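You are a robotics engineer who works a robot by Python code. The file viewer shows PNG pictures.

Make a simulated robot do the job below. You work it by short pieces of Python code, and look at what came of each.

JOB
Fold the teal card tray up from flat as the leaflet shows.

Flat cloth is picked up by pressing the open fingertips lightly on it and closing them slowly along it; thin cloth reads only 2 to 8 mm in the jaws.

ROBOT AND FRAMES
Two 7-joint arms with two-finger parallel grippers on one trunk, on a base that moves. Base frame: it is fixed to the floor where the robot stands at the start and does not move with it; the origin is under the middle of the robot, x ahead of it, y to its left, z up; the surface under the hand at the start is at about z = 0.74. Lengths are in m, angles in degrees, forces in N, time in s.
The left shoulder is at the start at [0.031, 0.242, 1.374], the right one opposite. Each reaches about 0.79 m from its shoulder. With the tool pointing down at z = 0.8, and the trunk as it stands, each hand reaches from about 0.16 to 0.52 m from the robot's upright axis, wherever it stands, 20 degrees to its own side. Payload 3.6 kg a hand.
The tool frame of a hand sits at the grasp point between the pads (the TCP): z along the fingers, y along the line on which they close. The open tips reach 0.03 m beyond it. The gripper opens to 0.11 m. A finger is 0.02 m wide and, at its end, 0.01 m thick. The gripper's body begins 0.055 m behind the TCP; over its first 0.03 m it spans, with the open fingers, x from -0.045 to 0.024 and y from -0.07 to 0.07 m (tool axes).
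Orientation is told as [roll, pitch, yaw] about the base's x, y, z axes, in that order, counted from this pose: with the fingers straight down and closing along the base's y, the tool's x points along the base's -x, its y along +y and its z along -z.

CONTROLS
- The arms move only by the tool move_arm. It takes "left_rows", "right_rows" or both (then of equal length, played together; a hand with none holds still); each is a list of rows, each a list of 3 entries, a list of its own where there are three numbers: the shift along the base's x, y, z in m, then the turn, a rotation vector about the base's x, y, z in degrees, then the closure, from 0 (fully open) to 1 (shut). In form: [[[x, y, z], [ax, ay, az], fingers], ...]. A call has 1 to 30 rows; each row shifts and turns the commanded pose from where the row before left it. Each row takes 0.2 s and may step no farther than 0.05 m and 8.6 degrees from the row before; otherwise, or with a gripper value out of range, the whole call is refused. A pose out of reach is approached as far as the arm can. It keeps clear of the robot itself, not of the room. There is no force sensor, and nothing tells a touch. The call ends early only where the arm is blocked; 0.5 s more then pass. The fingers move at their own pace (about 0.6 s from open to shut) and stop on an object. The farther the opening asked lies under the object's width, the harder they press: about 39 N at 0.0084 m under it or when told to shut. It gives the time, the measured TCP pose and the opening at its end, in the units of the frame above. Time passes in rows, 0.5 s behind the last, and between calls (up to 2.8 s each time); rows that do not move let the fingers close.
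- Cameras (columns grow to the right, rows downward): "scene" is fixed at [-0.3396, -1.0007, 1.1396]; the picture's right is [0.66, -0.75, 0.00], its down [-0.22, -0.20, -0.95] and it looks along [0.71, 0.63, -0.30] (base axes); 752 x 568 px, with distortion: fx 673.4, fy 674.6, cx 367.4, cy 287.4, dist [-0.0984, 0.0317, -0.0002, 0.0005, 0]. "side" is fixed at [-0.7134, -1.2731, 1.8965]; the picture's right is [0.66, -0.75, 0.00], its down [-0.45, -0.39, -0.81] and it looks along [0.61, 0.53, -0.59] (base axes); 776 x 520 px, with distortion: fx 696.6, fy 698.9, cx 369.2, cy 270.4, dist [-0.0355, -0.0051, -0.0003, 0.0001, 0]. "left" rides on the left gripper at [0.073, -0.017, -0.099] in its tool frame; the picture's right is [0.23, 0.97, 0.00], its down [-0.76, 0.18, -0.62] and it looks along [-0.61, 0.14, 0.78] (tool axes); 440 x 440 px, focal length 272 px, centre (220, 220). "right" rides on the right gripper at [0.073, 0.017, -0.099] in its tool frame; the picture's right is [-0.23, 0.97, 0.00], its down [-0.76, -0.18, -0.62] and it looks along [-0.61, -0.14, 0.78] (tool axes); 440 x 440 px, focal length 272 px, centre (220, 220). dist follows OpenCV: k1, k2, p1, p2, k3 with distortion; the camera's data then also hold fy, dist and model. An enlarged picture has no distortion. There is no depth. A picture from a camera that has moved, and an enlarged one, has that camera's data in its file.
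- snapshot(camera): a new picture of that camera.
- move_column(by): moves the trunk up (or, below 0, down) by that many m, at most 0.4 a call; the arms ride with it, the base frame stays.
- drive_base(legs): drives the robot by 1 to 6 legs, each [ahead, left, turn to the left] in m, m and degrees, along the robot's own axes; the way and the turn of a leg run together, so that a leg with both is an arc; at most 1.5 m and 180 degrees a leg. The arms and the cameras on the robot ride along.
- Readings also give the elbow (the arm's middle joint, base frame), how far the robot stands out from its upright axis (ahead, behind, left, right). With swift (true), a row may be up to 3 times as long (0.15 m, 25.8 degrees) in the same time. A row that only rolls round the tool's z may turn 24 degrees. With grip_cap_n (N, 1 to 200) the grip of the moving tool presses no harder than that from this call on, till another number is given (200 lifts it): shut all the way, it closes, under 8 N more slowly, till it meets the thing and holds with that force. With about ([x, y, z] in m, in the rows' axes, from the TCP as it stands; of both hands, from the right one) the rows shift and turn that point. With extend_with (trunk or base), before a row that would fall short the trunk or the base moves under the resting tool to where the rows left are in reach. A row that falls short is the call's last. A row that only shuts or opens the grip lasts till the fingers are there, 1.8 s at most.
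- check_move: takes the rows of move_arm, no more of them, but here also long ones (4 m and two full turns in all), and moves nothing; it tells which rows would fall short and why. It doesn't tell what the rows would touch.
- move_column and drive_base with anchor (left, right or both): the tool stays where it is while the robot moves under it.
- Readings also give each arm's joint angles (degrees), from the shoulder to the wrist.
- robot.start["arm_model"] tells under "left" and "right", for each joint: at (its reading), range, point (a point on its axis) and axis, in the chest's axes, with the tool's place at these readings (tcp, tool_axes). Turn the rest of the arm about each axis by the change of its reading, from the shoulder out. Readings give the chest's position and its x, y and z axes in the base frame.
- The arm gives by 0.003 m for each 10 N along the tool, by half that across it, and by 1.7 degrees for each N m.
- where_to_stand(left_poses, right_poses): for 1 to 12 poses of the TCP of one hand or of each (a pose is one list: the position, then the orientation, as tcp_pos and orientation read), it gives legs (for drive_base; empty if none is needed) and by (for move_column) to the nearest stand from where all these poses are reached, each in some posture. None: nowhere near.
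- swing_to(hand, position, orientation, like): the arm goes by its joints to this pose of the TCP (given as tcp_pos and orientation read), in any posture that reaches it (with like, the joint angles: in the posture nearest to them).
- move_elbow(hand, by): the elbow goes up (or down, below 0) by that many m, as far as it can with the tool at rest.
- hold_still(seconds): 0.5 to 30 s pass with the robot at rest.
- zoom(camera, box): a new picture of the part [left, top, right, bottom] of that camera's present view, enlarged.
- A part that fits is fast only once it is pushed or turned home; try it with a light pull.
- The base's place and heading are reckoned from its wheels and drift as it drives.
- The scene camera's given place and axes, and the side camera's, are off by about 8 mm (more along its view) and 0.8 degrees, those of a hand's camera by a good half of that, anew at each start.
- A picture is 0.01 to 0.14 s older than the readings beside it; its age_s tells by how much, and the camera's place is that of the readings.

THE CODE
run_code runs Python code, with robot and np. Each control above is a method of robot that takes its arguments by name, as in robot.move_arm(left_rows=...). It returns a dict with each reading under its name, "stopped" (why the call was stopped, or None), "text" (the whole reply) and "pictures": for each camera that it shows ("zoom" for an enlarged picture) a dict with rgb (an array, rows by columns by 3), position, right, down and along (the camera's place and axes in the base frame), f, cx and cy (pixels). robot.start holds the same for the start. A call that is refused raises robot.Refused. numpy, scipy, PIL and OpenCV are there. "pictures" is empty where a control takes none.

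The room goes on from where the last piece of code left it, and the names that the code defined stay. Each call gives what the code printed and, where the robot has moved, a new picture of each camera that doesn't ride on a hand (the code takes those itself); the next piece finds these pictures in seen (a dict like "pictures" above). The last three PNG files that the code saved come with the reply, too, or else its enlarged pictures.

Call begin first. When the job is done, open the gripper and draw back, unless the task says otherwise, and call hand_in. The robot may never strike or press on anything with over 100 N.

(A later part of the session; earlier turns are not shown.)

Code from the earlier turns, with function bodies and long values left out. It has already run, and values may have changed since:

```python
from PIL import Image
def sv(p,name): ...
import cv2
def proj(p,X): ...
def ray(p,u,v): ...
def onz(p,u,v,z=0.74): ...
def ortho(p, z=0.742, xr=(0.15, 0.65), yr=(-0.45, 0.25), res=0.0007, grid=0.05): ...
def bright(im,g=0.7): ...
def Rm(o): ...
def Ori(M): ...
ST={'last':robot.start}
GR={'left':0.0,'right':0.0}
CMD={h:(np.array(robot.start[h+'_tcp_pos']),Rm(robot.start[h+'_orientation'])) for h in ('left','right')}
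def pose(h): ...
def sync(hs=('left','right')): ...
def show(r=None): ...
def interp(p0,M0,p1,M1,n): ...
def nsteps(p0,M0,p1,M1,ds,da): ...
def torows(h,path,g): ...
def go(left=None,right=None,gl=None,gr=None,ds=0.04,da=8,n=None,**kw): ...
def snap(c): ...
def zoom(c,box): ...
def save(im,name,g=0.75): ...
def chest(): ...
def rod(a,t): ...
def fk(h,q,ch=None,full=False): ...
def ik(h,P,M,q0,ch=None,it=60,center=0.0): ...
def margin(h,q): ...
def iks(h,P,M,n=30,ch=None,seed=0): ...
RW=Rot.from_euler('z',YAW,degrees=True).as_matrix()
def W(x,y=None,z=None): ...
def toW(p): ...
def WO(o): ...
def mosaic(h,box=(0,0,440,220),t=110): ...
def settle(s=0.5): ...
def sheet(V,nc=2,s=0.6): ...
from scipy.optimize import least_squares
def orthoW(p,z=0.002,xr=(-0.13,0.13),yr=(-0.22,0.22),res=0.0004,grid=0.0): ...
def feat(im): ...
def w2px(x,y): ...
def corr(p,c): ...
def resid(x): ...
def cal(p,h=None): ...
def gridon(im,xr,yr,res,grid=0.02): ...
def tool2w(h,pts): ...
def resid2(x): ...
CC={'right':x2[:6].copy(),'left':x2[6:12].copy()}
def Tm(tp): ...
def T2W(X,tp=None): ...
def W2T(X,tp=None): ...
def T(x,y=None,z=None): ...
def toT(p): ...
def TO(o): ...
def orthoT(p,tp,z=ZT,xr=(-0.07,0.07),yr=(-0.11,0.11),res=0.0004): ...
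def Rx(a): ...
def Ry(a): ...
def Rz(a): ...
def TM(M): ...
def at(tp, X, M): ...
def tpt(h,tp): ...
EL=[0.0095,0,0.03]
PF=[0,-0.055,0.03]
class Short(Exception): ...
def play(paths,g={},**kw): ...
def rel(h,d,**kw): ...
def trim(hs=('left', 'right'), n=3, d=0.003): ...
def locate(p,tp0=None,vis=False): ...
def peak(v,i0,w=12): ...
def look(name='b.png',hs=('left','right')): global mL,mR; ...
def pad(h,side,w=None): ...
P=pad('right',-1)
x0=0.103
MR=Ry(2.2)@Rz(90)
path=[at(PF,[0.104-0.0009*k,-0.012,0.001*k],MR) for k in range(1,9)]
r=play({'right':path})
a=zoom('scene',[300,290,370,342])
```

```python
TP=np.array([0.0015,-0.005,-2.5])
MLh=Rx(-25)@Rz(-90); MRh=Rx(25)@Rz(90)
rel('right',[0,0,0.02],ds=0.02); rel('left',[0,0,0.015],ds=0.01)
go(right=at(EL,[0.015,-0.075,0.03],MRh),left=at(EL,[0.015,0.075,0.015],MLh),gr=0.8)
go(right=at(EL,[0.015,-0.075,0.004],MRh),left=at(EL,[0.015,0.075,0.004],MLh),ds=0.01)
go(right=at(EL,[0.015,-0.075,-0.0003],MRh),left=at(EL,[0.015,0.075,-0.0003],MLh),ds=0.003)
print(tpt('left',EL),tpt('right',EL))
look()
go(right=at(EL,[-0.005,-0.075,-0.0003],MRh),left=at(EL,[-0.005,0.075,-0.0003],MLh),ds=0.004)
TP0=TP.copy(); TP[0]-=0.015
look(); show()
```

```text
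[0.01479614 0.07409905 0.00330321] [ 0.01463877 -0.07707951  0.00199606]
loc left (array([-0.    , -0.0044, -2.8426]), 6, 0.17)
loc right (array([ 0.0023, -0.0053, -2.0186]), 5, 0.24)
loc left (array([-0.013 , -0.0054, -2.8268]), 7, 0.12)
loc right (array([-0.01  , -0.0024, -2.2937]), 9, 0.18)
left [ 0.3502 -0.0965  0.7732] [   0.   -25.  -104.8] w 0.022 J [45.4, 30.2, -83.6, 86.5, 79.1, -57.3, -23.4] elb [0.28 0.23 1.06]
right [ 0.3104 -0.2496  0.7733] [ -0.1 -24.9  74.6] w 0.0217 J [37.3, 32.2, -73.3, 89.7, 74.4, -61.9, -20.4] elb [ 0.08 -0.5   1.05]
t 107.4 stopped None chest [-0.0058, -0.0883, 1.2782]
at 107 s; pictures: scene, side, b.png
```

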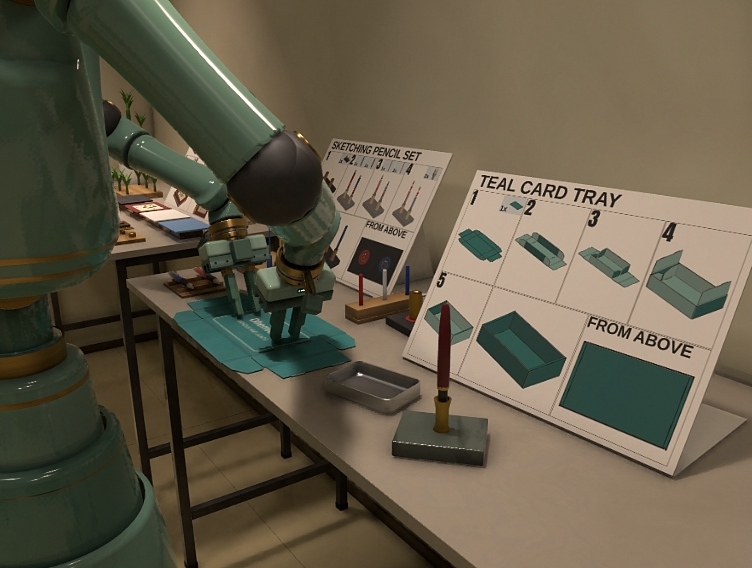

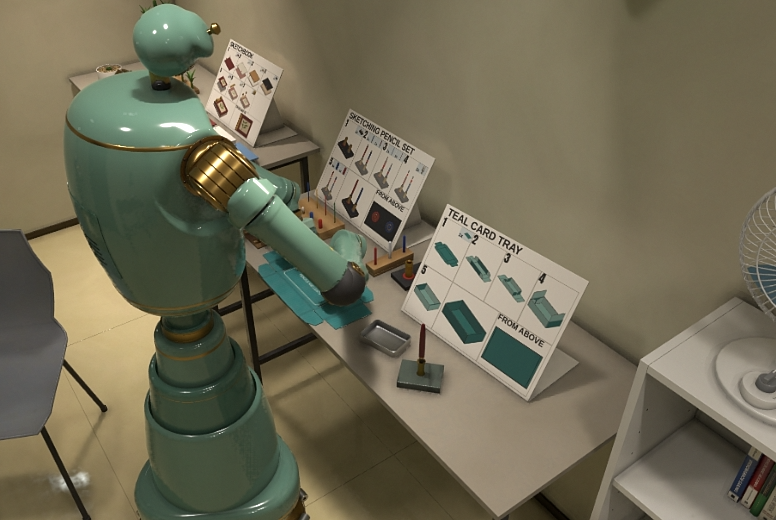

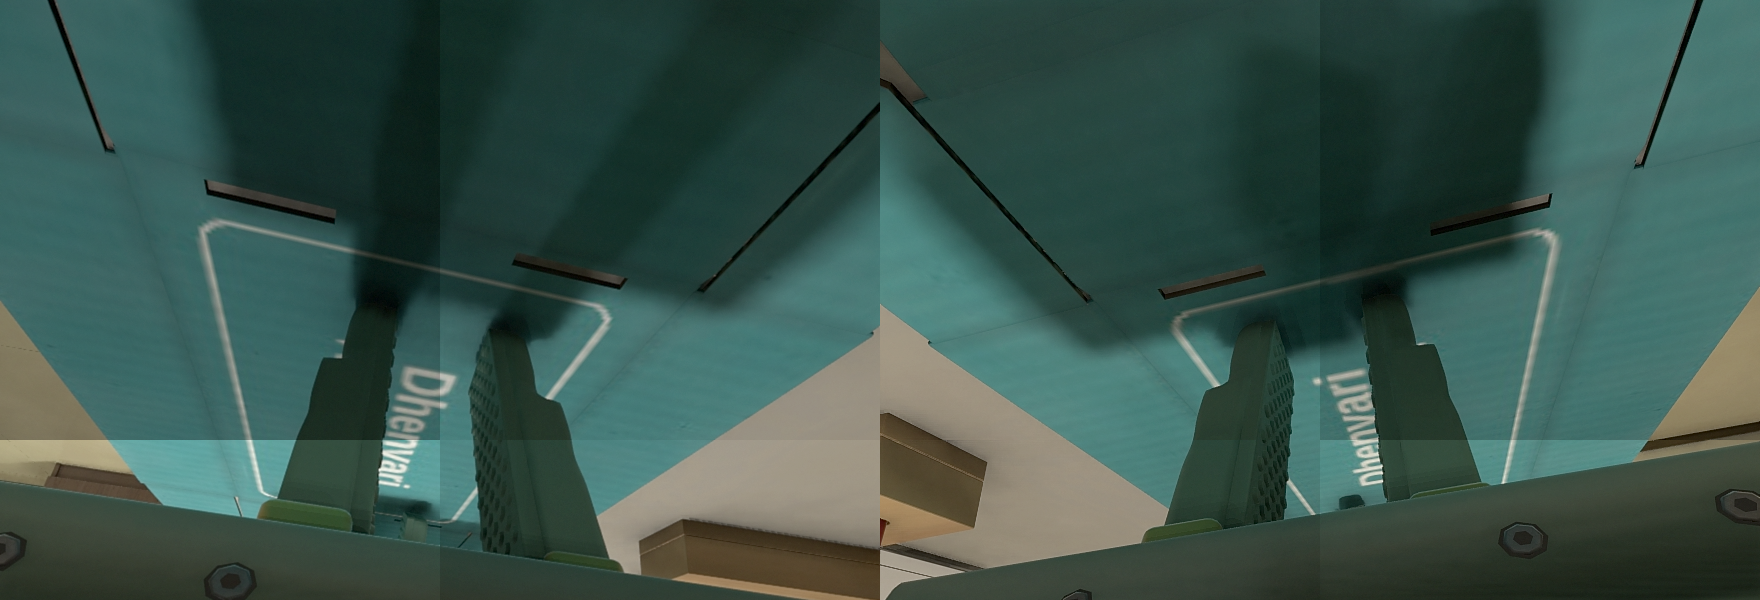

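```python
def both_loc():
    out=[]
    for h in ('left','right'):
        m=mosaic(h,(0,0,440,220),220); r=locate(cal(m))
        if r[0] is not None and r[1]>=4: out.append(r[0])
    return np.mean(out,0) if out else None
def relb(d,**kw):
    D=RW@Tm(TP)@np.array(d,float)
    return go(left=(CMD['left'][0]+D,None),right=(CMD['right'][0]+D,None),**kw)
TP=np.array([-0.0115,-0.004,-2.5])
for k in range(4):
    need=TP[0]+0.067
    if need<0.003: break
    relb([0,0,0.008],ds=0.008)
    go(right=at(EL,[0.025,-0.07,0.006],MRh),left=at(EL,[0.025,0.07,0.006],MLh),ds=0.02)
    go(right=at(EL,[0.025,-0.07,0.0],MRh),left=at(EL,[0.025,0.07,0.0],MLh),ds=0.003)
    s=min(0.03,need+0.002)
    relb([-s,0,0],ds=0.005)
    TP[0]-=0.7*s; t=both_loc(); print(s,t)
    if t is None: break
    TP=t
relb([0,0,0.008],ds=0.008); relb([0,0,0.07]); look(); show()
```

```text
0.03 [-3.0700e-02 -1.6000e-03 -1.9609e+00]
0.03 [-0.0516 -0.004  -1.9114]
0.017400000000000006 [-6.48000e-02 -3.00000e-04 -2.41105e+00]
loc left (array([-6.7300e-02, -2.3000e-03, -2.6335e+00]), 11, 0.07)
loc right (array([-6.4100e-02,  6.0000e-04, -2.1425e+00]), 10, 0.1)
left [ 0.3082 -0.0913  0.8485] [-1.000e-01 -2.490e+01 -1.041e+02] w 0.022 J [47.8, 37.3, -83.2, 108.7, 75.9, -67.9, -3.8] elb [0.28 0.27 1.08]
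right [ 0.2726 -0.2339  0.85  ] [  0.  -24.9  75.5] w 0.0217 J [39.0, 39.3, -73.6, 111.4, 73.8, -72.9, -3.0] elb [ 0.07 -0.53  1.07]
t 120.2 stopped None chest [-0.006, -0.088, 1.2783]
at 120 s; pictures: scene, side, b.png
```

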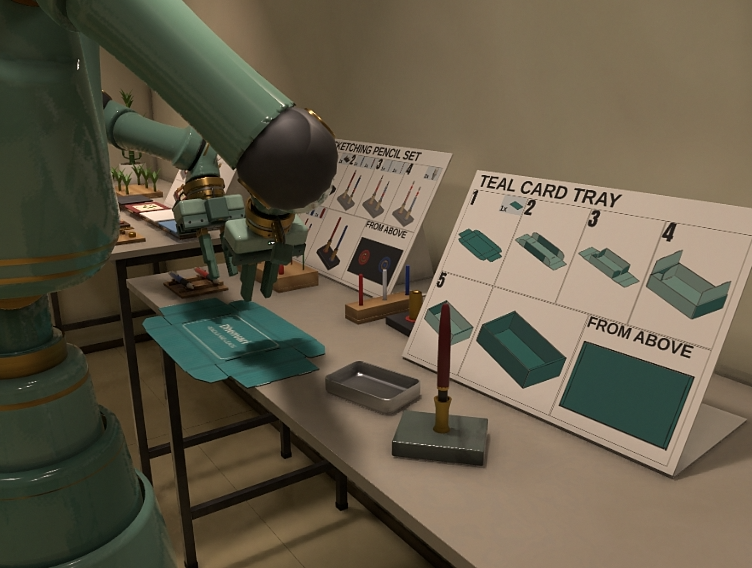

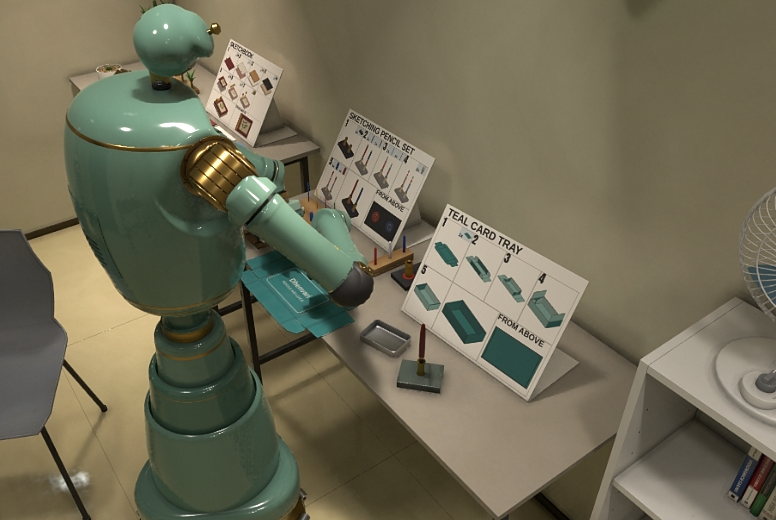

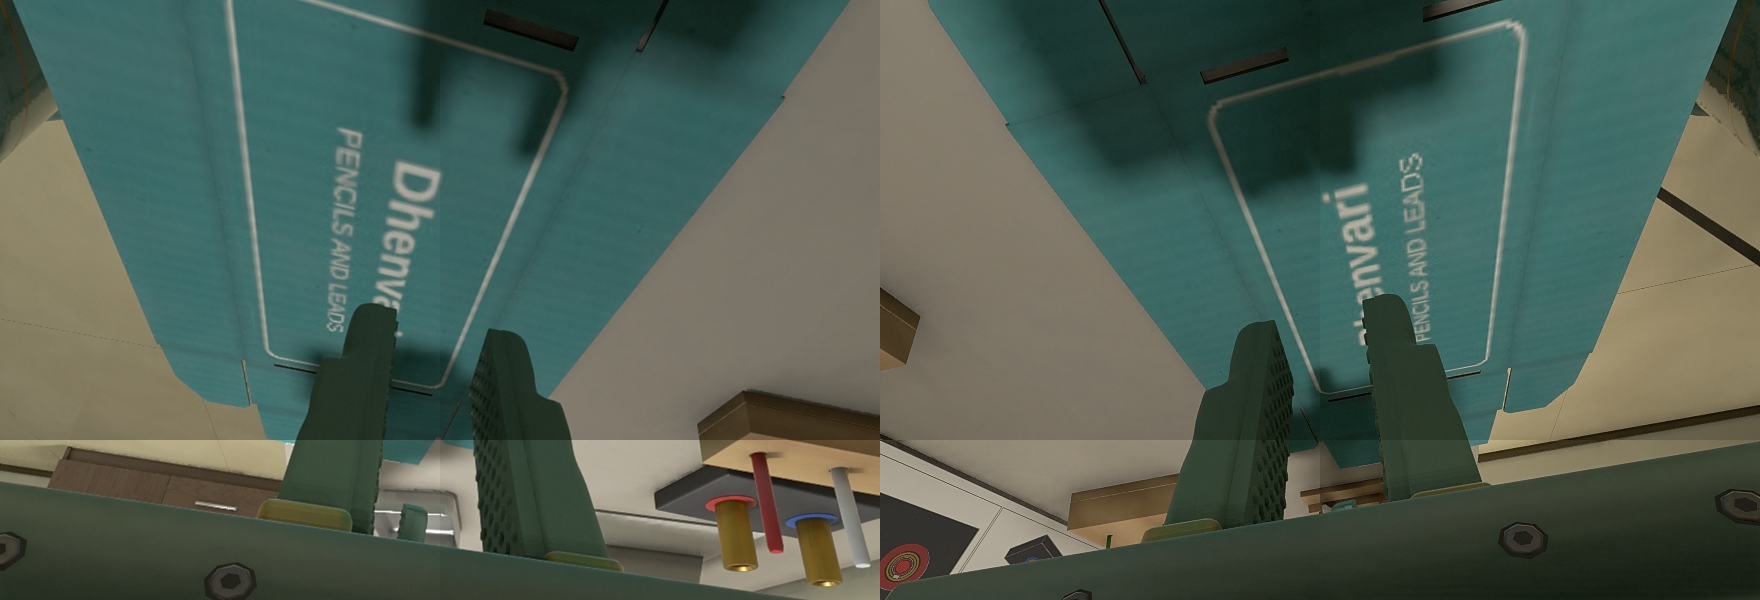

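```python
TP=np.array([-0.0657,-0.001,-2.4])
def chk(**T_):
    a={}
    for h,(p,M) in T_.items():
        a[h+'_rows']=torows(h,[(p,M)],GR[h])
    print(robot.check_move(**a)['text'])
MR=Ry(25)@Rz(90)
chk(left=at(EL,[-0.088,0.07,0.0],MLh),right=at(PF,[0.115,-0.02,0.008],MR))
go(right=at(PF,[0.10,-0.03,0.06],MR),gr=0.0)
go(right=at(PF,[0.116,-0.02,0.04],MR),ds=0.02)
go(right=at(PF,[0.116,-0.02,0.008],MR),ds=0.015)
go(left=at(EL,[-0.088,0.07,0.03],MLh),gl=1.0)
go(left=at(EL,[-0.088,0.07,0.004],MLh),ds=0.01)
go(left=at(EL,[-0.088,0.07,-0.003],MLh),ds=0.002)
print(tpt('left',EL),tpt('right',PF)); show()
look(); a=zoom('scene',[130,230,370,410]); save(a['rgb'],'a.png')
```

```text
every row is in reach
[-0.08764559  0.06898302 -0.00271099] [ 0.11522436 -0.02028113  0.00843179]
left [ 0.2048 -0.0617  0.7685] [  -0.2  -24.9 -104.7] w 0.0002 J [31.6, 39.0, -88.2, 110.1, 52.1, -58.3, -0.2] elb [0.22 0.28 1.04]
right [ 0.3408 -0.1943  0.7988] [24.9 -0.1 74.8] w 0.11 J [55.4, 3.6, -83.1, 53.8, 108.0, -103.4, -5.6] elb [ 0.2  -0.37  1.08]
t 126.6 stopped None chest [-0.006, -0.0879, 1.2784]
loc left (array([-0.0641, -0.0099, -3.1989]), 4, 0.25)
loc right (array([-7.0200e-02,  2.1000e-03, -3.5411e+00]), 9, 0.66)
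at 127 s; pictures: scene, side, b.png, a.png
```

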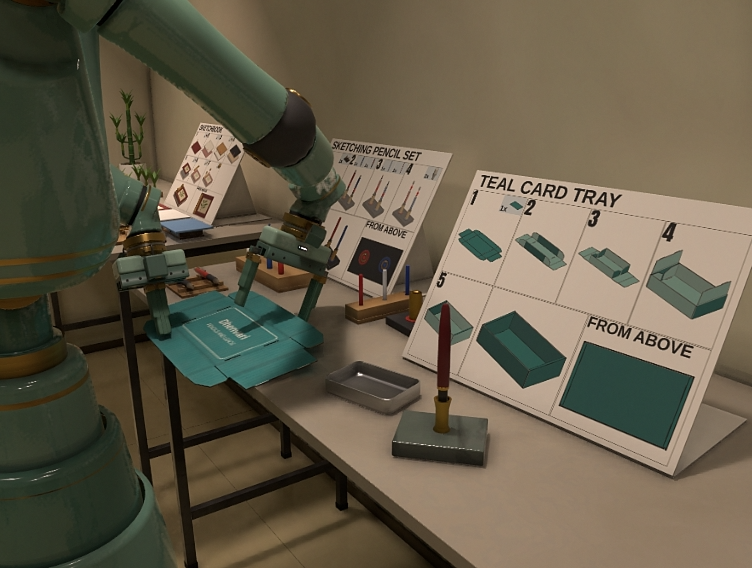

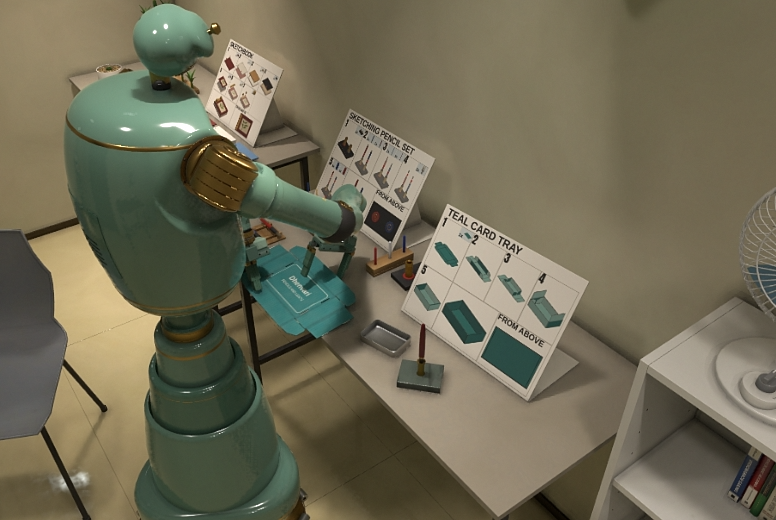

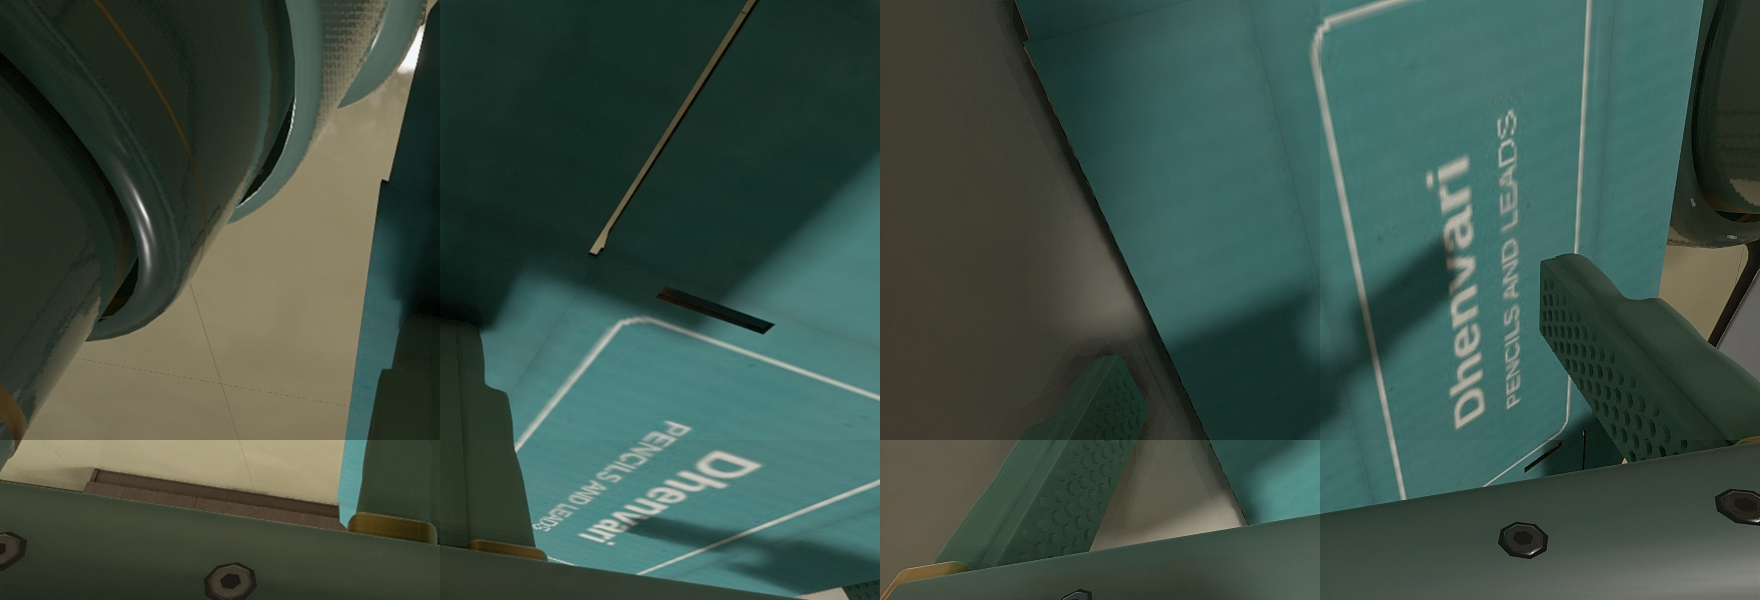

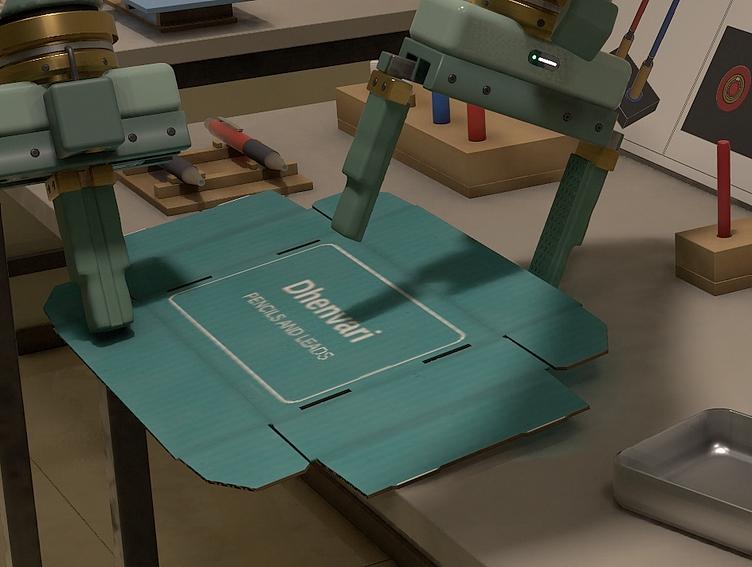

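```python
zs=zoom('scene',[170,260,380,400]); zd=zoom('side',[250,225,400,340])
TP_start=np.array([0.0028,-0.0025,-0.9])
Xs=np.array([[-.0565,-.197],[.0565,-.197],[-.0565,.197],[.0565,.197],[-.062,-.098],[.062,-.098],[-.062,.098],[.062,.098]]); Xs=W(T2W(np.c_[Xs,np.full(8,0.0017)],TP_start))
us=np.array([(455,442),(688,377),(84,183),(280,147),(328,368),(579,305),(145,238),(374,190)])
ud=np.array([(469,459),(629,385),(np.nan,np.nan),(271,73),(363,373),(540,294),(190,207),(360,139)])
for nm,z,u in (('scene',zs,us),('side',zd,ud)):
    ok=~np.isnan(u[:,0])
    s=least_squares(lambda c:np.r_[(proj(corr(z,c),Xs[ok])-u[ok]).ravel()/1.5,c[:3]/0.01,c[3:]/0.014],np.zeros(6),x_scale=0.01)
    CC[nm]=s.x; print(nm,np.round(s.x,4),np.round(s.fun[:-6]*1.5,1))
# wire model
HX,HW,HY,EY=0.0603,0.0464,0.0995,0.0975
EW,RO,IW=0.0440,0.0045,0.049
def wires(A):
    out={}
    z0=np.array([0,0,0.0017])
    out['base']=np.array([[HX,HY,0],[HX,-HY,0],[-HX,-HY,0],[-HX,HY,0]])+z0
    for sx,n in ((1,'F'),(-1,'N')):
        a=np.radians(A.get(n,0)); u=np.array([sx*np.cos(a),0,np.sin(a)]); nn=np.array([-sx*np.sin(a),0,np.cos(a)]); o=np.array([sx*HX,0,0])+z0; ey=np.array([0,1.,0])
        out[n]=np.array([o+ey*0.0983,o+ey*0.0983+u*HW,o-ey*0.0983+u*HW,o-ey*0.0983])
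        for sy,m in ((1,'L'),(-1,'R')):
            b=np.radians(A.get(n+m,0)); v=sy*ey*np.cos(b)+nn*np.sin(b); oo=o+sy*ey*EY
            out[n+m]=np.array([oo+u*s+v*t for s,t in ((0.0027,0),(0.0027,0.0515),(0.0067,0.0565),(0.0297,0.0565),(0.0437,0.0325),(0.0452,0))])
    for sy,m in ((1,'L'),(-1,'R')):
        ex=np.array([1.,0,0]); o=np.array([0,sy*HY,0])+z0; a=0
        for nm,ln,w0,w1 in ((m,EW,0.0615,0.0615),(m+'r',RO,0.0615,0.0615),(m+'i',IW,0.059,0.0565)):
            a+=np.radians(A.get(nm,0)); u=np.array([0,sy*np.cos(a),np.sin(a)])
            out[nm]=np.array([o+ex*w0,o+u*ln+ex*w1,o+u*ln-ex*w1,o-ex*w0]); o=o+u*ln
    t=A.get('tilt',0)
    if t:
        pv=np.array([A.get('pivot',-0.046),0,0])
        out={k:(v-pv)@Ry(-t).T+pv for k,v in out.items()}
    return out
def overlay(p,A,g=0.75,extra=None):
    im=bright(p['rgb'],g).copy()
    for k,v in wires(A).items():
        X=T(v)
        if ((X-p['position'])@p['along']).min()<0.01: continue
        uv=proj(p,X)-0.5
        cv2.polylines(im,[np.round(uv*16).astype(np.int32)],True,(255,200,0),1,cv2.LINE_AA,4)
    return im
def sview(box=[130,230,370,410],c='scene'): return corr(zoom(c,box),CC[c])
a=sview(); Image.fromarray(overlay(a,{'tilt':8})).save('a.png')
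```

```text
scene [-0.0065  0.0013  0.0038 -0.0001  0.0015  0.0021] [-0.7  1.1  2.2  0.5 -1.2  0.8  0.8 -1.2  0.1 -1.9 -3.3 -0.8  2.1  0.3
 -0.1  1.2]
side [-0.0124  0.0017 -0.001  -0.0043  0.0035  0.0047] [-1.7  1.3  1.8 -1.3  0.6 -1.1 -0.4 -0.8 -1.2 -0.1  0.5  1.3  0.5  0.7]
at 127 s; pictures: a.png
```

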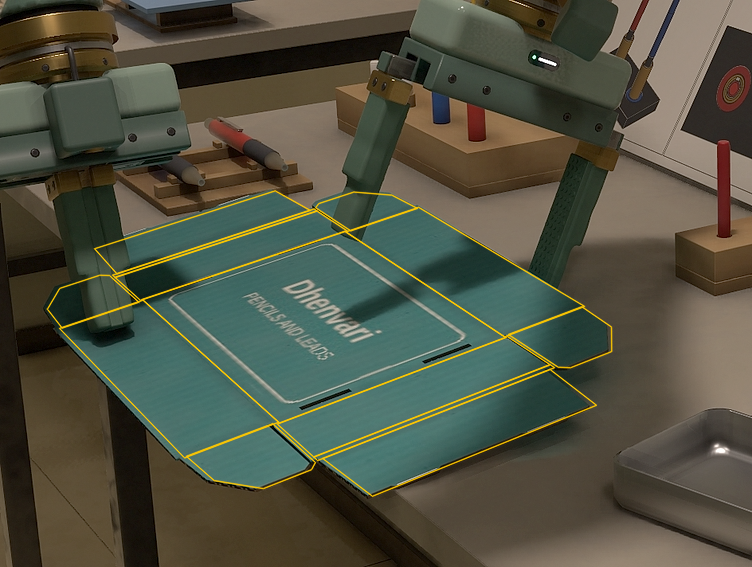

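```python
go(right=at(PF,[0.099,-0.02,0.007],MR),ds=0.004)
go(left=at(EL,[-0.088,0.07,0.008],MLh),ds=0.003)
a=sview(); Image.fromarray(overlay(a,{'tilt':8})).save('c.png')
go(left=at(EL,[-0.08,0.075,0.03],MLh),ds=0.02)
go(left=at(EL,[-0.005,0.075,0.025],MLh),gl=0.8,ds=0.025)
print(tpt('left',EL),tpt('right',PF))
look(); a=sview(); Image.fromarray(overlay(a,{'tilt':8})).save('a.png')
```

```text
[-0.00482418  0.07447724  0.02568921] [ 0.09924226 -0.02058573  0.00593171]
loc left (array([-0.0681, -0.0074, -2.8782]), 5, 0.19)
loc right (array([-6.8600e-02,  2.2000e-03, -3.1929e+00]), 10, 0.55)
at 131 s; pictures: scene, side, c.png, b.png, a.png
```

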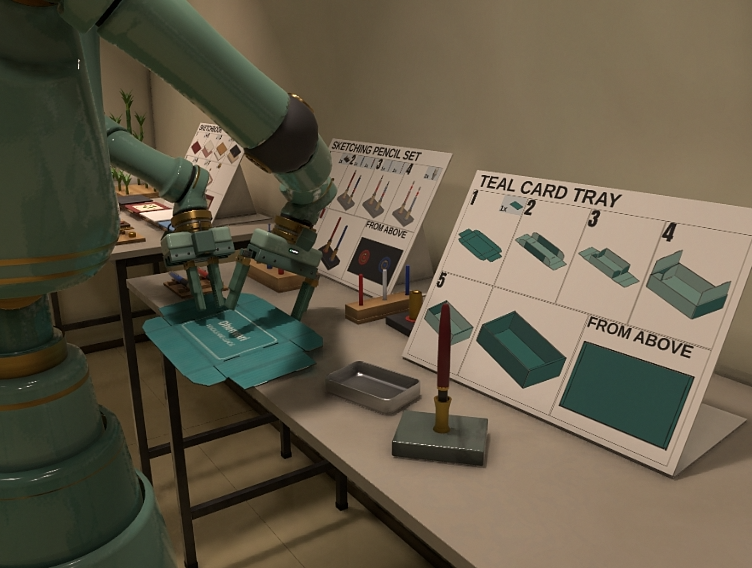

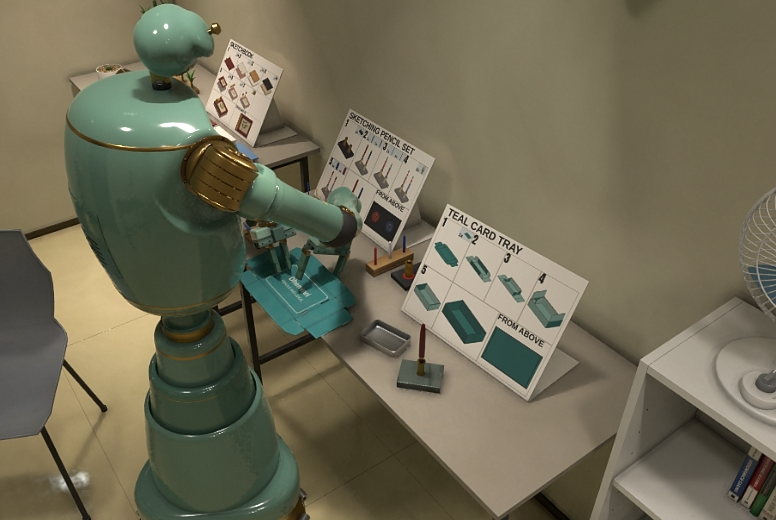

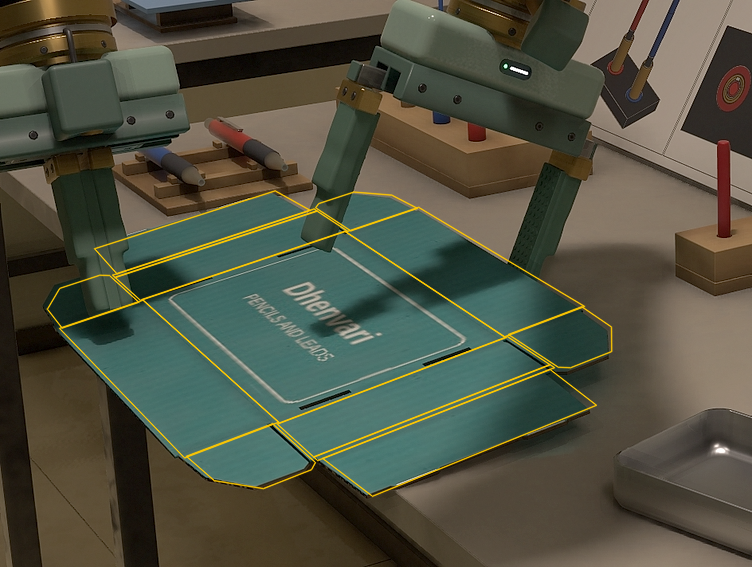

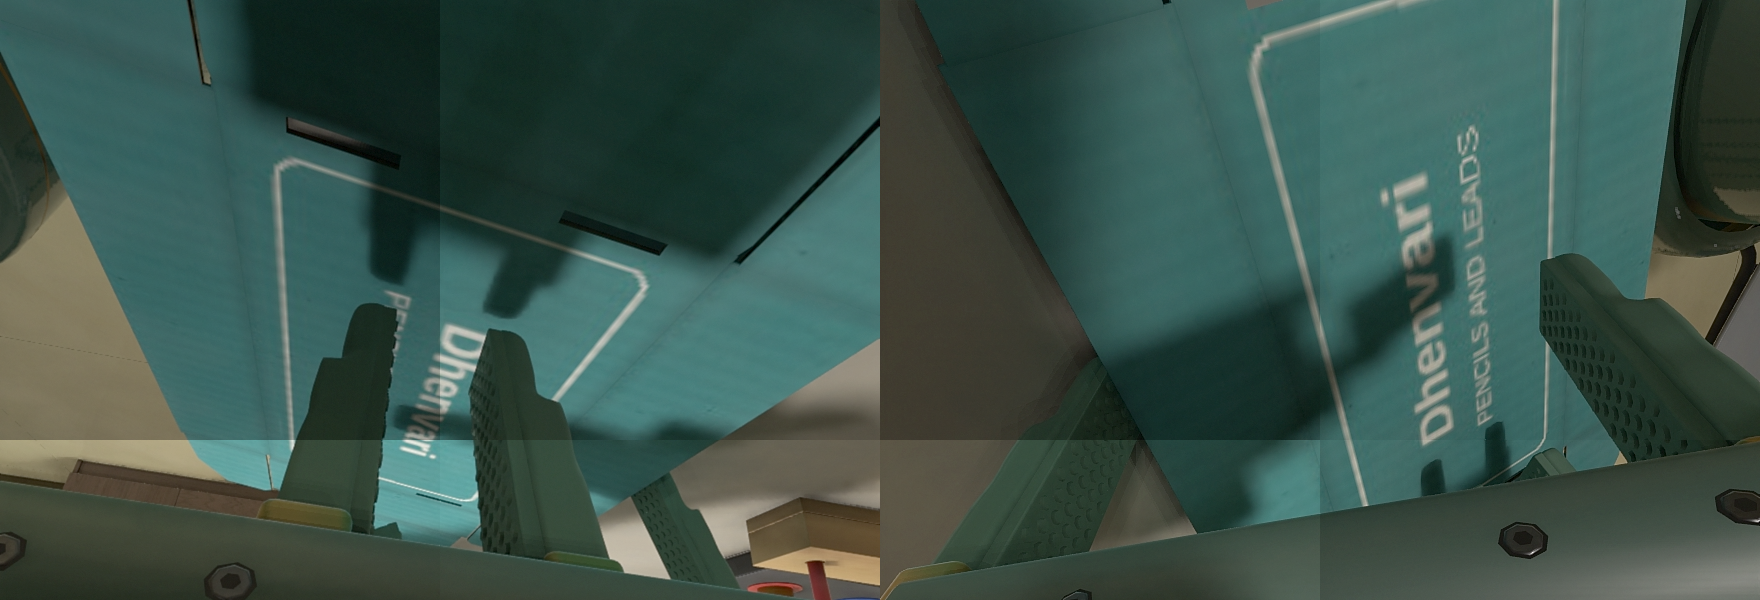

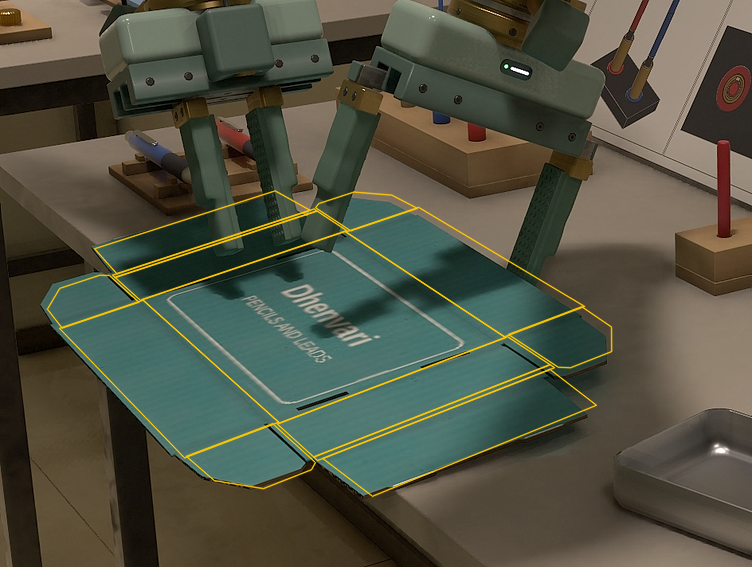

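```python
play({'left':[at(EL,[-0.005,0.075,z],MLh) for z in (0.012,0.006,0.001,-0.004,-0.004,-0.004,-0.004)],
      'right':[at(PF,[x,-0.02,z],MR) for x,z in ((0.099,0.007),(0.098,0.007),(0.097,0.008),(0.095,0.010),(0.093,0.012),(0.091,0.014),(0.089,0.016))]})
print(tpt('left',EL),tpt('right',PF))
look(); a=sview(); Image.fromarray(overlay(a,{'F':45})).save('a.png')
```

```text
[-0.00570687  0.07319027  0.00150321] [ 0.09130945 -0.02250007  0.01555905]
loc left (array([-7.2200e-02, -1.3000e-03, -4.6852e+00]), 7, 0.1)
loc right (array([-7.1300e-02,  4.0000e-04, -4.1207e+00]), 12, 0.08)
at 133 s; pictures: scene, side, b.png, a.png
```

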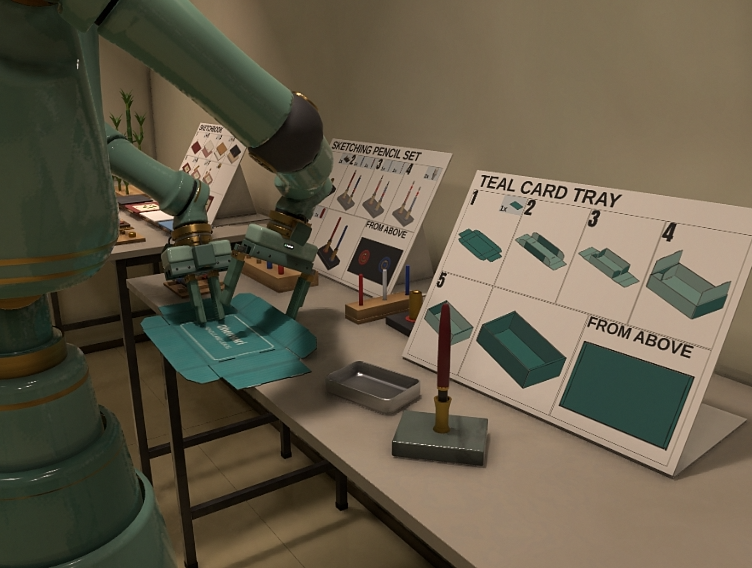

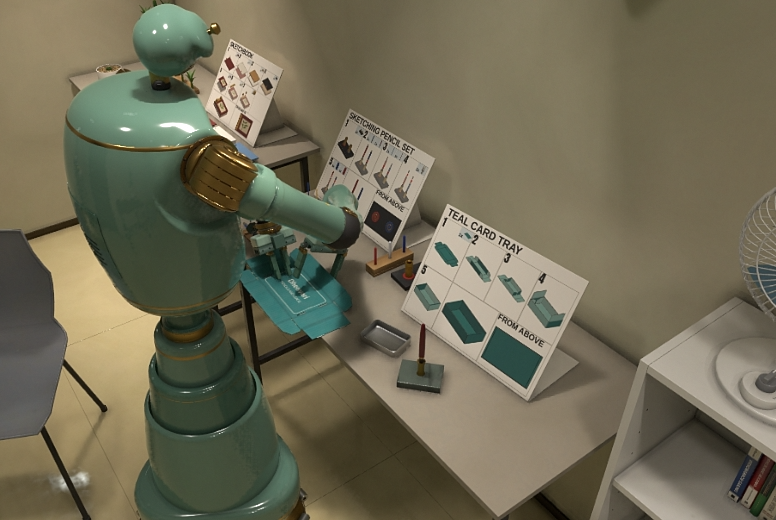

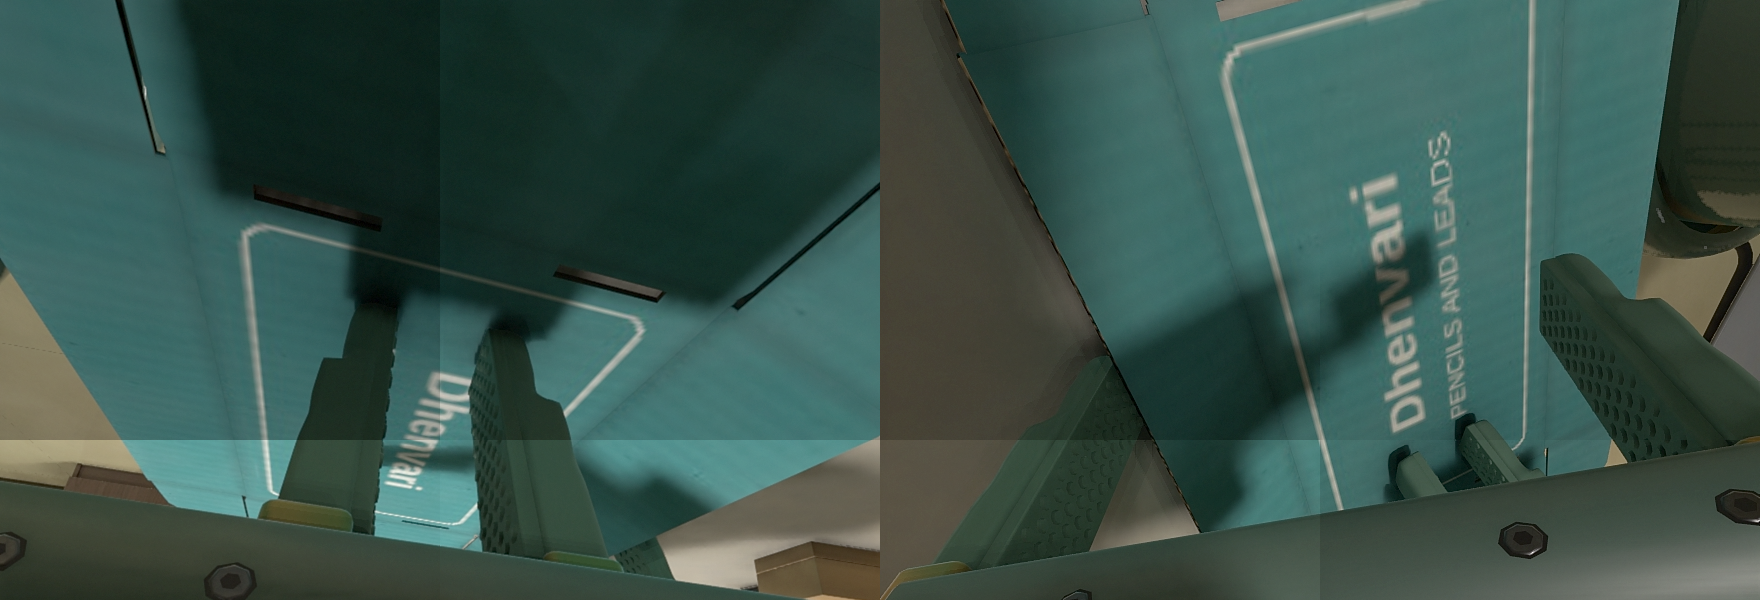

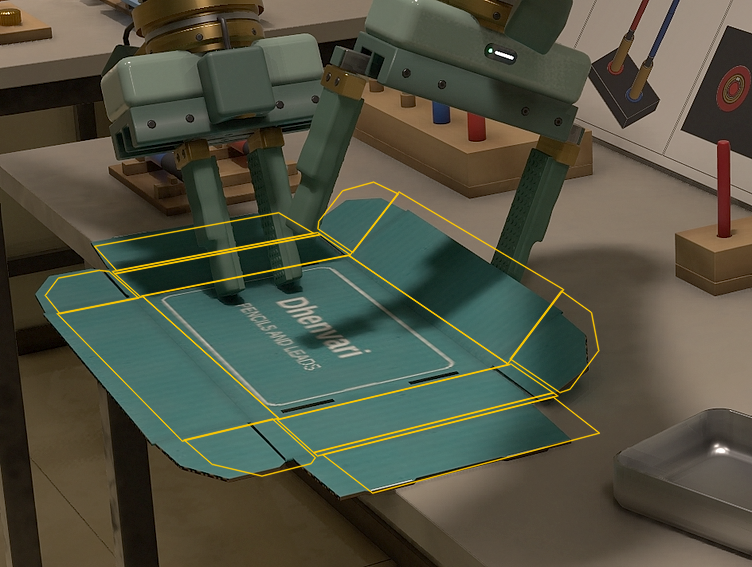

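```python
TP=np.array([-0.0718,-0.0005,-4.4])
rel('left',[0,0,-0.002])
print('now',toT(CMD['right'][0]+CMD['right'][1]@PF),tpt('right',PF))
a=sview(); Image.fromarray(overlay(a,{'F':30})).save('c.png')
def wallpt(ph,r,sx=1,t=0.0017):
    a=np.radians(ph); return np.array([sx*(HX+r*np.cos(a)+t*np.sin(a)),0,0.0017+r*np.sin(a)-t*np.cos(a)])
PC=[0,-0.055,0.03-0.007]
print(tpt('right',PC),wallpt(30,HW))
path=[at(PC,wallpt(ph,HW)+[0,-0.02,0],MR) for ph in range(34,71,4)]
play({'right':path}); print(tpt('right',PC),wallpt(70,HW),ST['last']['right_orientation'],Ori(CMD['right'][1]))
look(); a=sview(); Image.fromarray(overlay(a,{'F':70})).save('a.png')
```

```text
now [ 0.09576415 -0.0169123   0.016     ] [ 0.09794131 -0.01938002  0.01585943]
[ 0.10083117 -0.01927096  0.02223413] [0.10133358 0.         0.02342776]
[ 0.07908054 -0.02122427  0.0433338 ] [0.07776721 0.         0.0447203 ] [24.4, 0.2, 73.1] [2.50000000e+01 1.27222187e-14 7.31000000e+01]
loc left (array([-7.2700e-02, -1.5000e-03, -4.9474e+00]), 7, 0.08)
loc right (array([-7.1500e-02,  4.0000e-04, -4.5112e+00]), 12, 0.17)
at 136 s; pictures: scene, side, c.png, b.png, a.png
```

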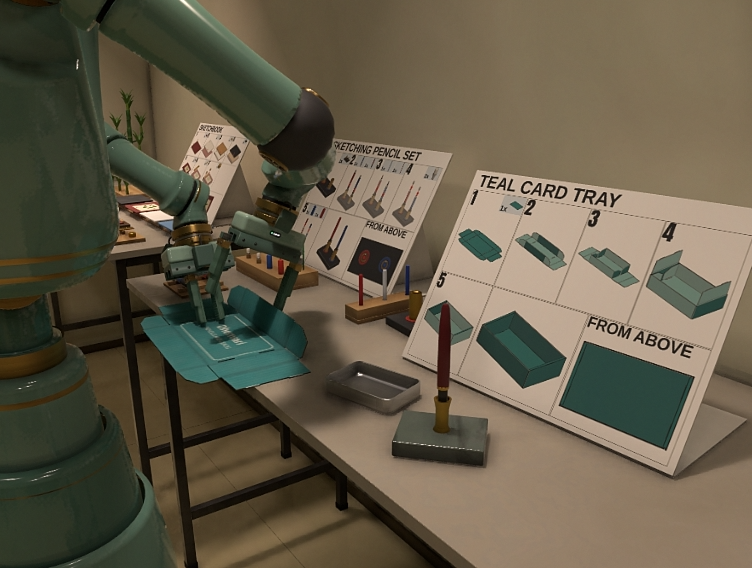

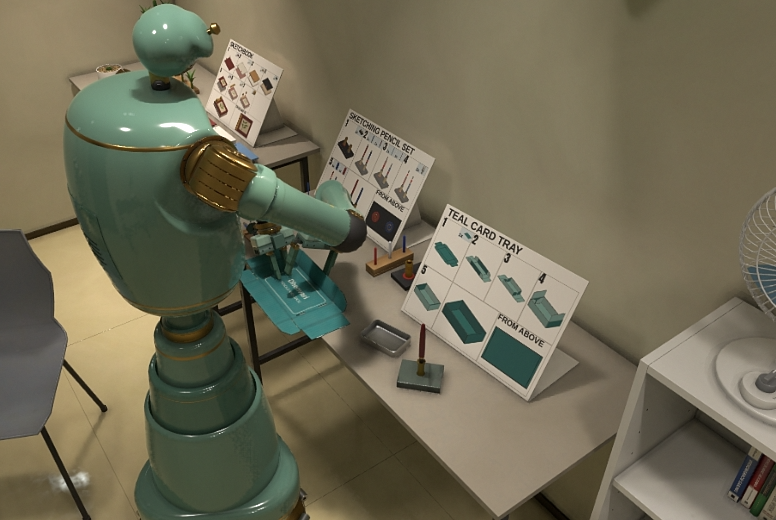

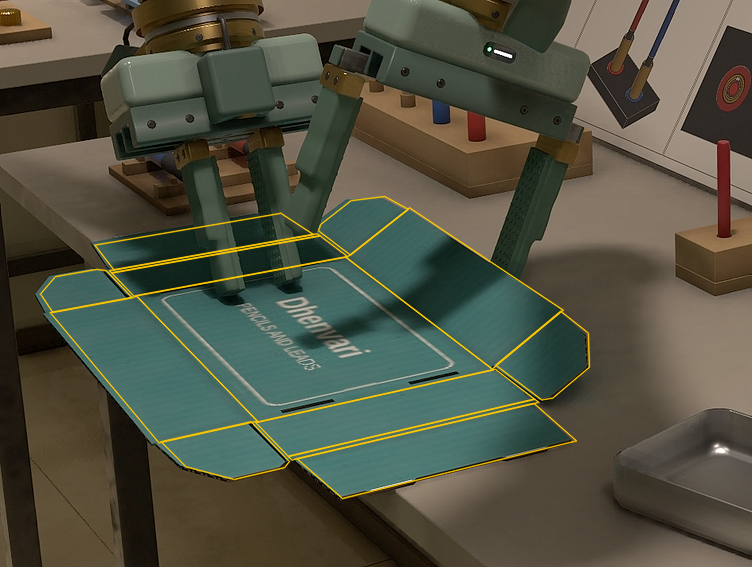

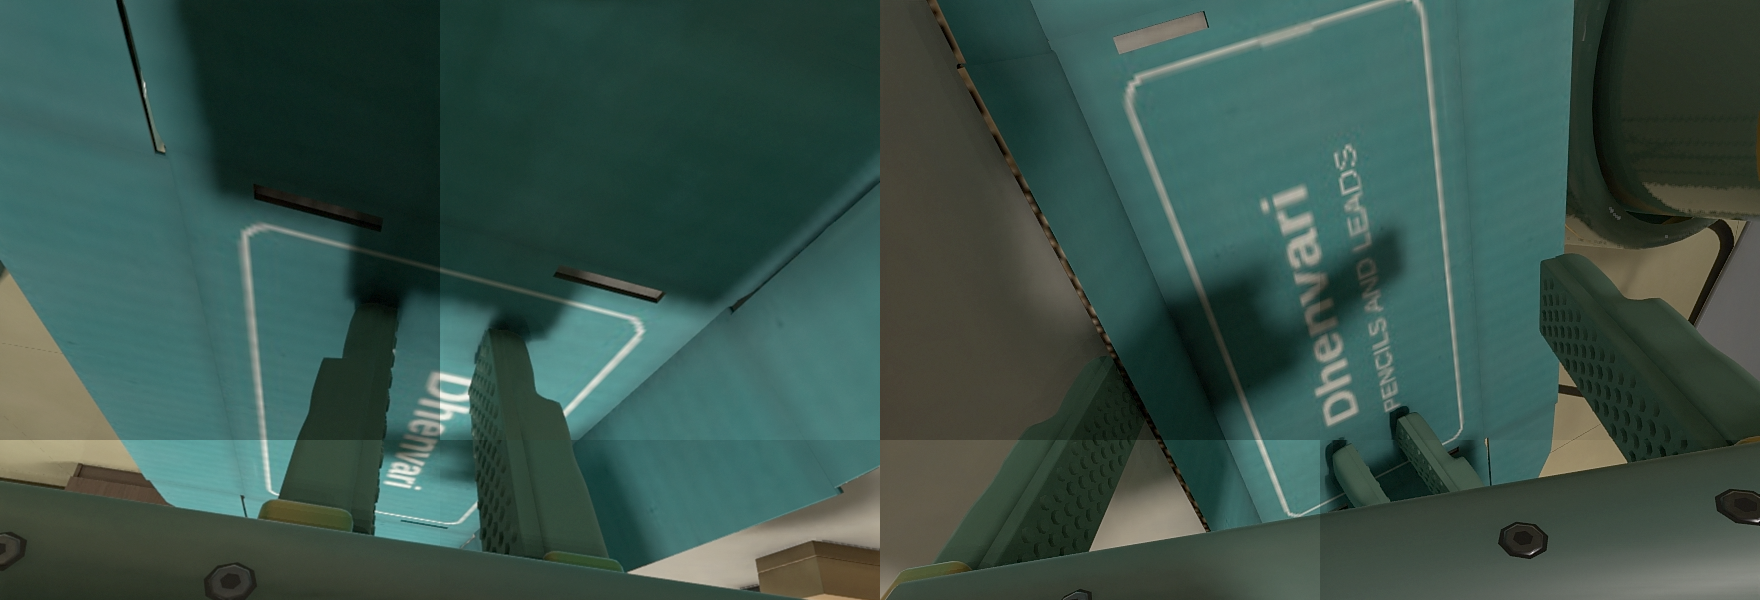

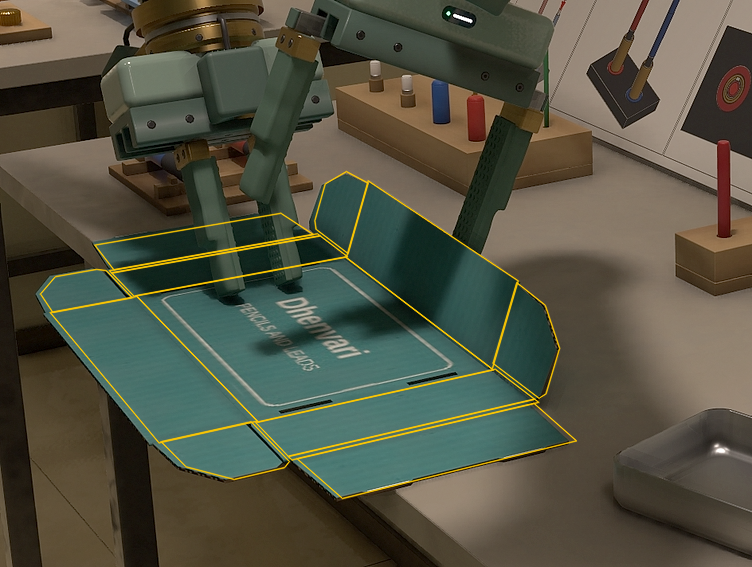

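```python
from scipy.ndimage import map_coordinates
def gradim(p):
    f=np.log(p['rgb'].astype(np.float32)+12); f=cv2.GaussianBlur(f,(0,0),1.2)
    return cv2.Sobel(f,cv2.CV_32F,1,0)/8,cv2.Sobel(f,cv2.CV_32F,0,1)/8
def escore(p,G,segs):
    s=0
    for a,b in segs:
        X=T(a+(b-a)*np.linspace(0.05,0.95,30)[:,None])
        if ((X-p['position'])@p['along']).min()<0.01: continue
        uv=proj(p,X)-0.5; d=uv[-1]-uv[0]; n=np.array([-d[1],d[0]])/(np.linalg.norm(d)+1e-9)
        g=np.array([map_coordinates(G[0][...,c]*1,[uv[:,1],uv[:,0]],order=1)*n[0]+map_coordinates(G[1][...,c]*1,[uv[:,1],uv[:,0]],order=1)*n[1] for c in range(3)])
        s+=np.minimum(np.linalg.norm(g,axis=0),0.08).mean()*np.linalg.norm(b-a)
    return s
def segs_of(A,k):
    w=wires(A)
    if k in 'FN': return [(w[k][1],w[k][2])]
    if k in ('FL','FR','NL','NR'): return [(w[k][i],w[k][i+1]) for i in (2,3,4)]
    return [(w[k][i],w[k][(i+1)%4]) for i in (0,1,2)]
def fitang(ps,A,k,lo,hi,step=1.0,use=None):
    Gs=[gradim(p) for p in ps]; an=np.arange(lo,hi+0.1,step); sc=[]
    for a in an:
        B=dict(A); B[k]=a; sg=sum([segs_of(B,u) for u in (use or [k])],[]); sc.append(sum(escore(p,G,sg) for p,G in zip(ps,Gs)))
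    return an[int(np.argmax(sc))]
print(tpt('right',PF),wallpt(70,0.039))
path=[at(PF,wallpt(ph,0.039)+[0,-0.02,0],MR) for ph in list(range(74,111,4))+[110,110]]
play({'right':path}); a=sview(); print('held',fitang([a],{},'F',60,130,use=['F','FL','FR']))
path=[at(PF,wallpt(ph,0.039)+[0,-0.02,0],MR) for ph in range(105,49,-5)]
play({'right':path}); settle(1.0)
a=sview(); A={'F':fitang([a],{},'F',40,130,use=['F','FL','FR'])}; print(A)
look(); Image.fromarray(overlay(a,A)).save('a.png')
```

```text
[ 0.07618881 -0.02124652  0.03695905] [0.07523626 0.         0.03776658]
held 110.0
{'F': np.float64(73.0)}
loc left (array([-7.2800e-02, -8.0000e-04, -4.9575e+00]), 7, 0.11)
loc right (array([-7.1500e-02, -1.3000e-03, -4.6525e+00]), 12, 0.27)
at 142 s; pictures: scene, side, b.png, a.png
```

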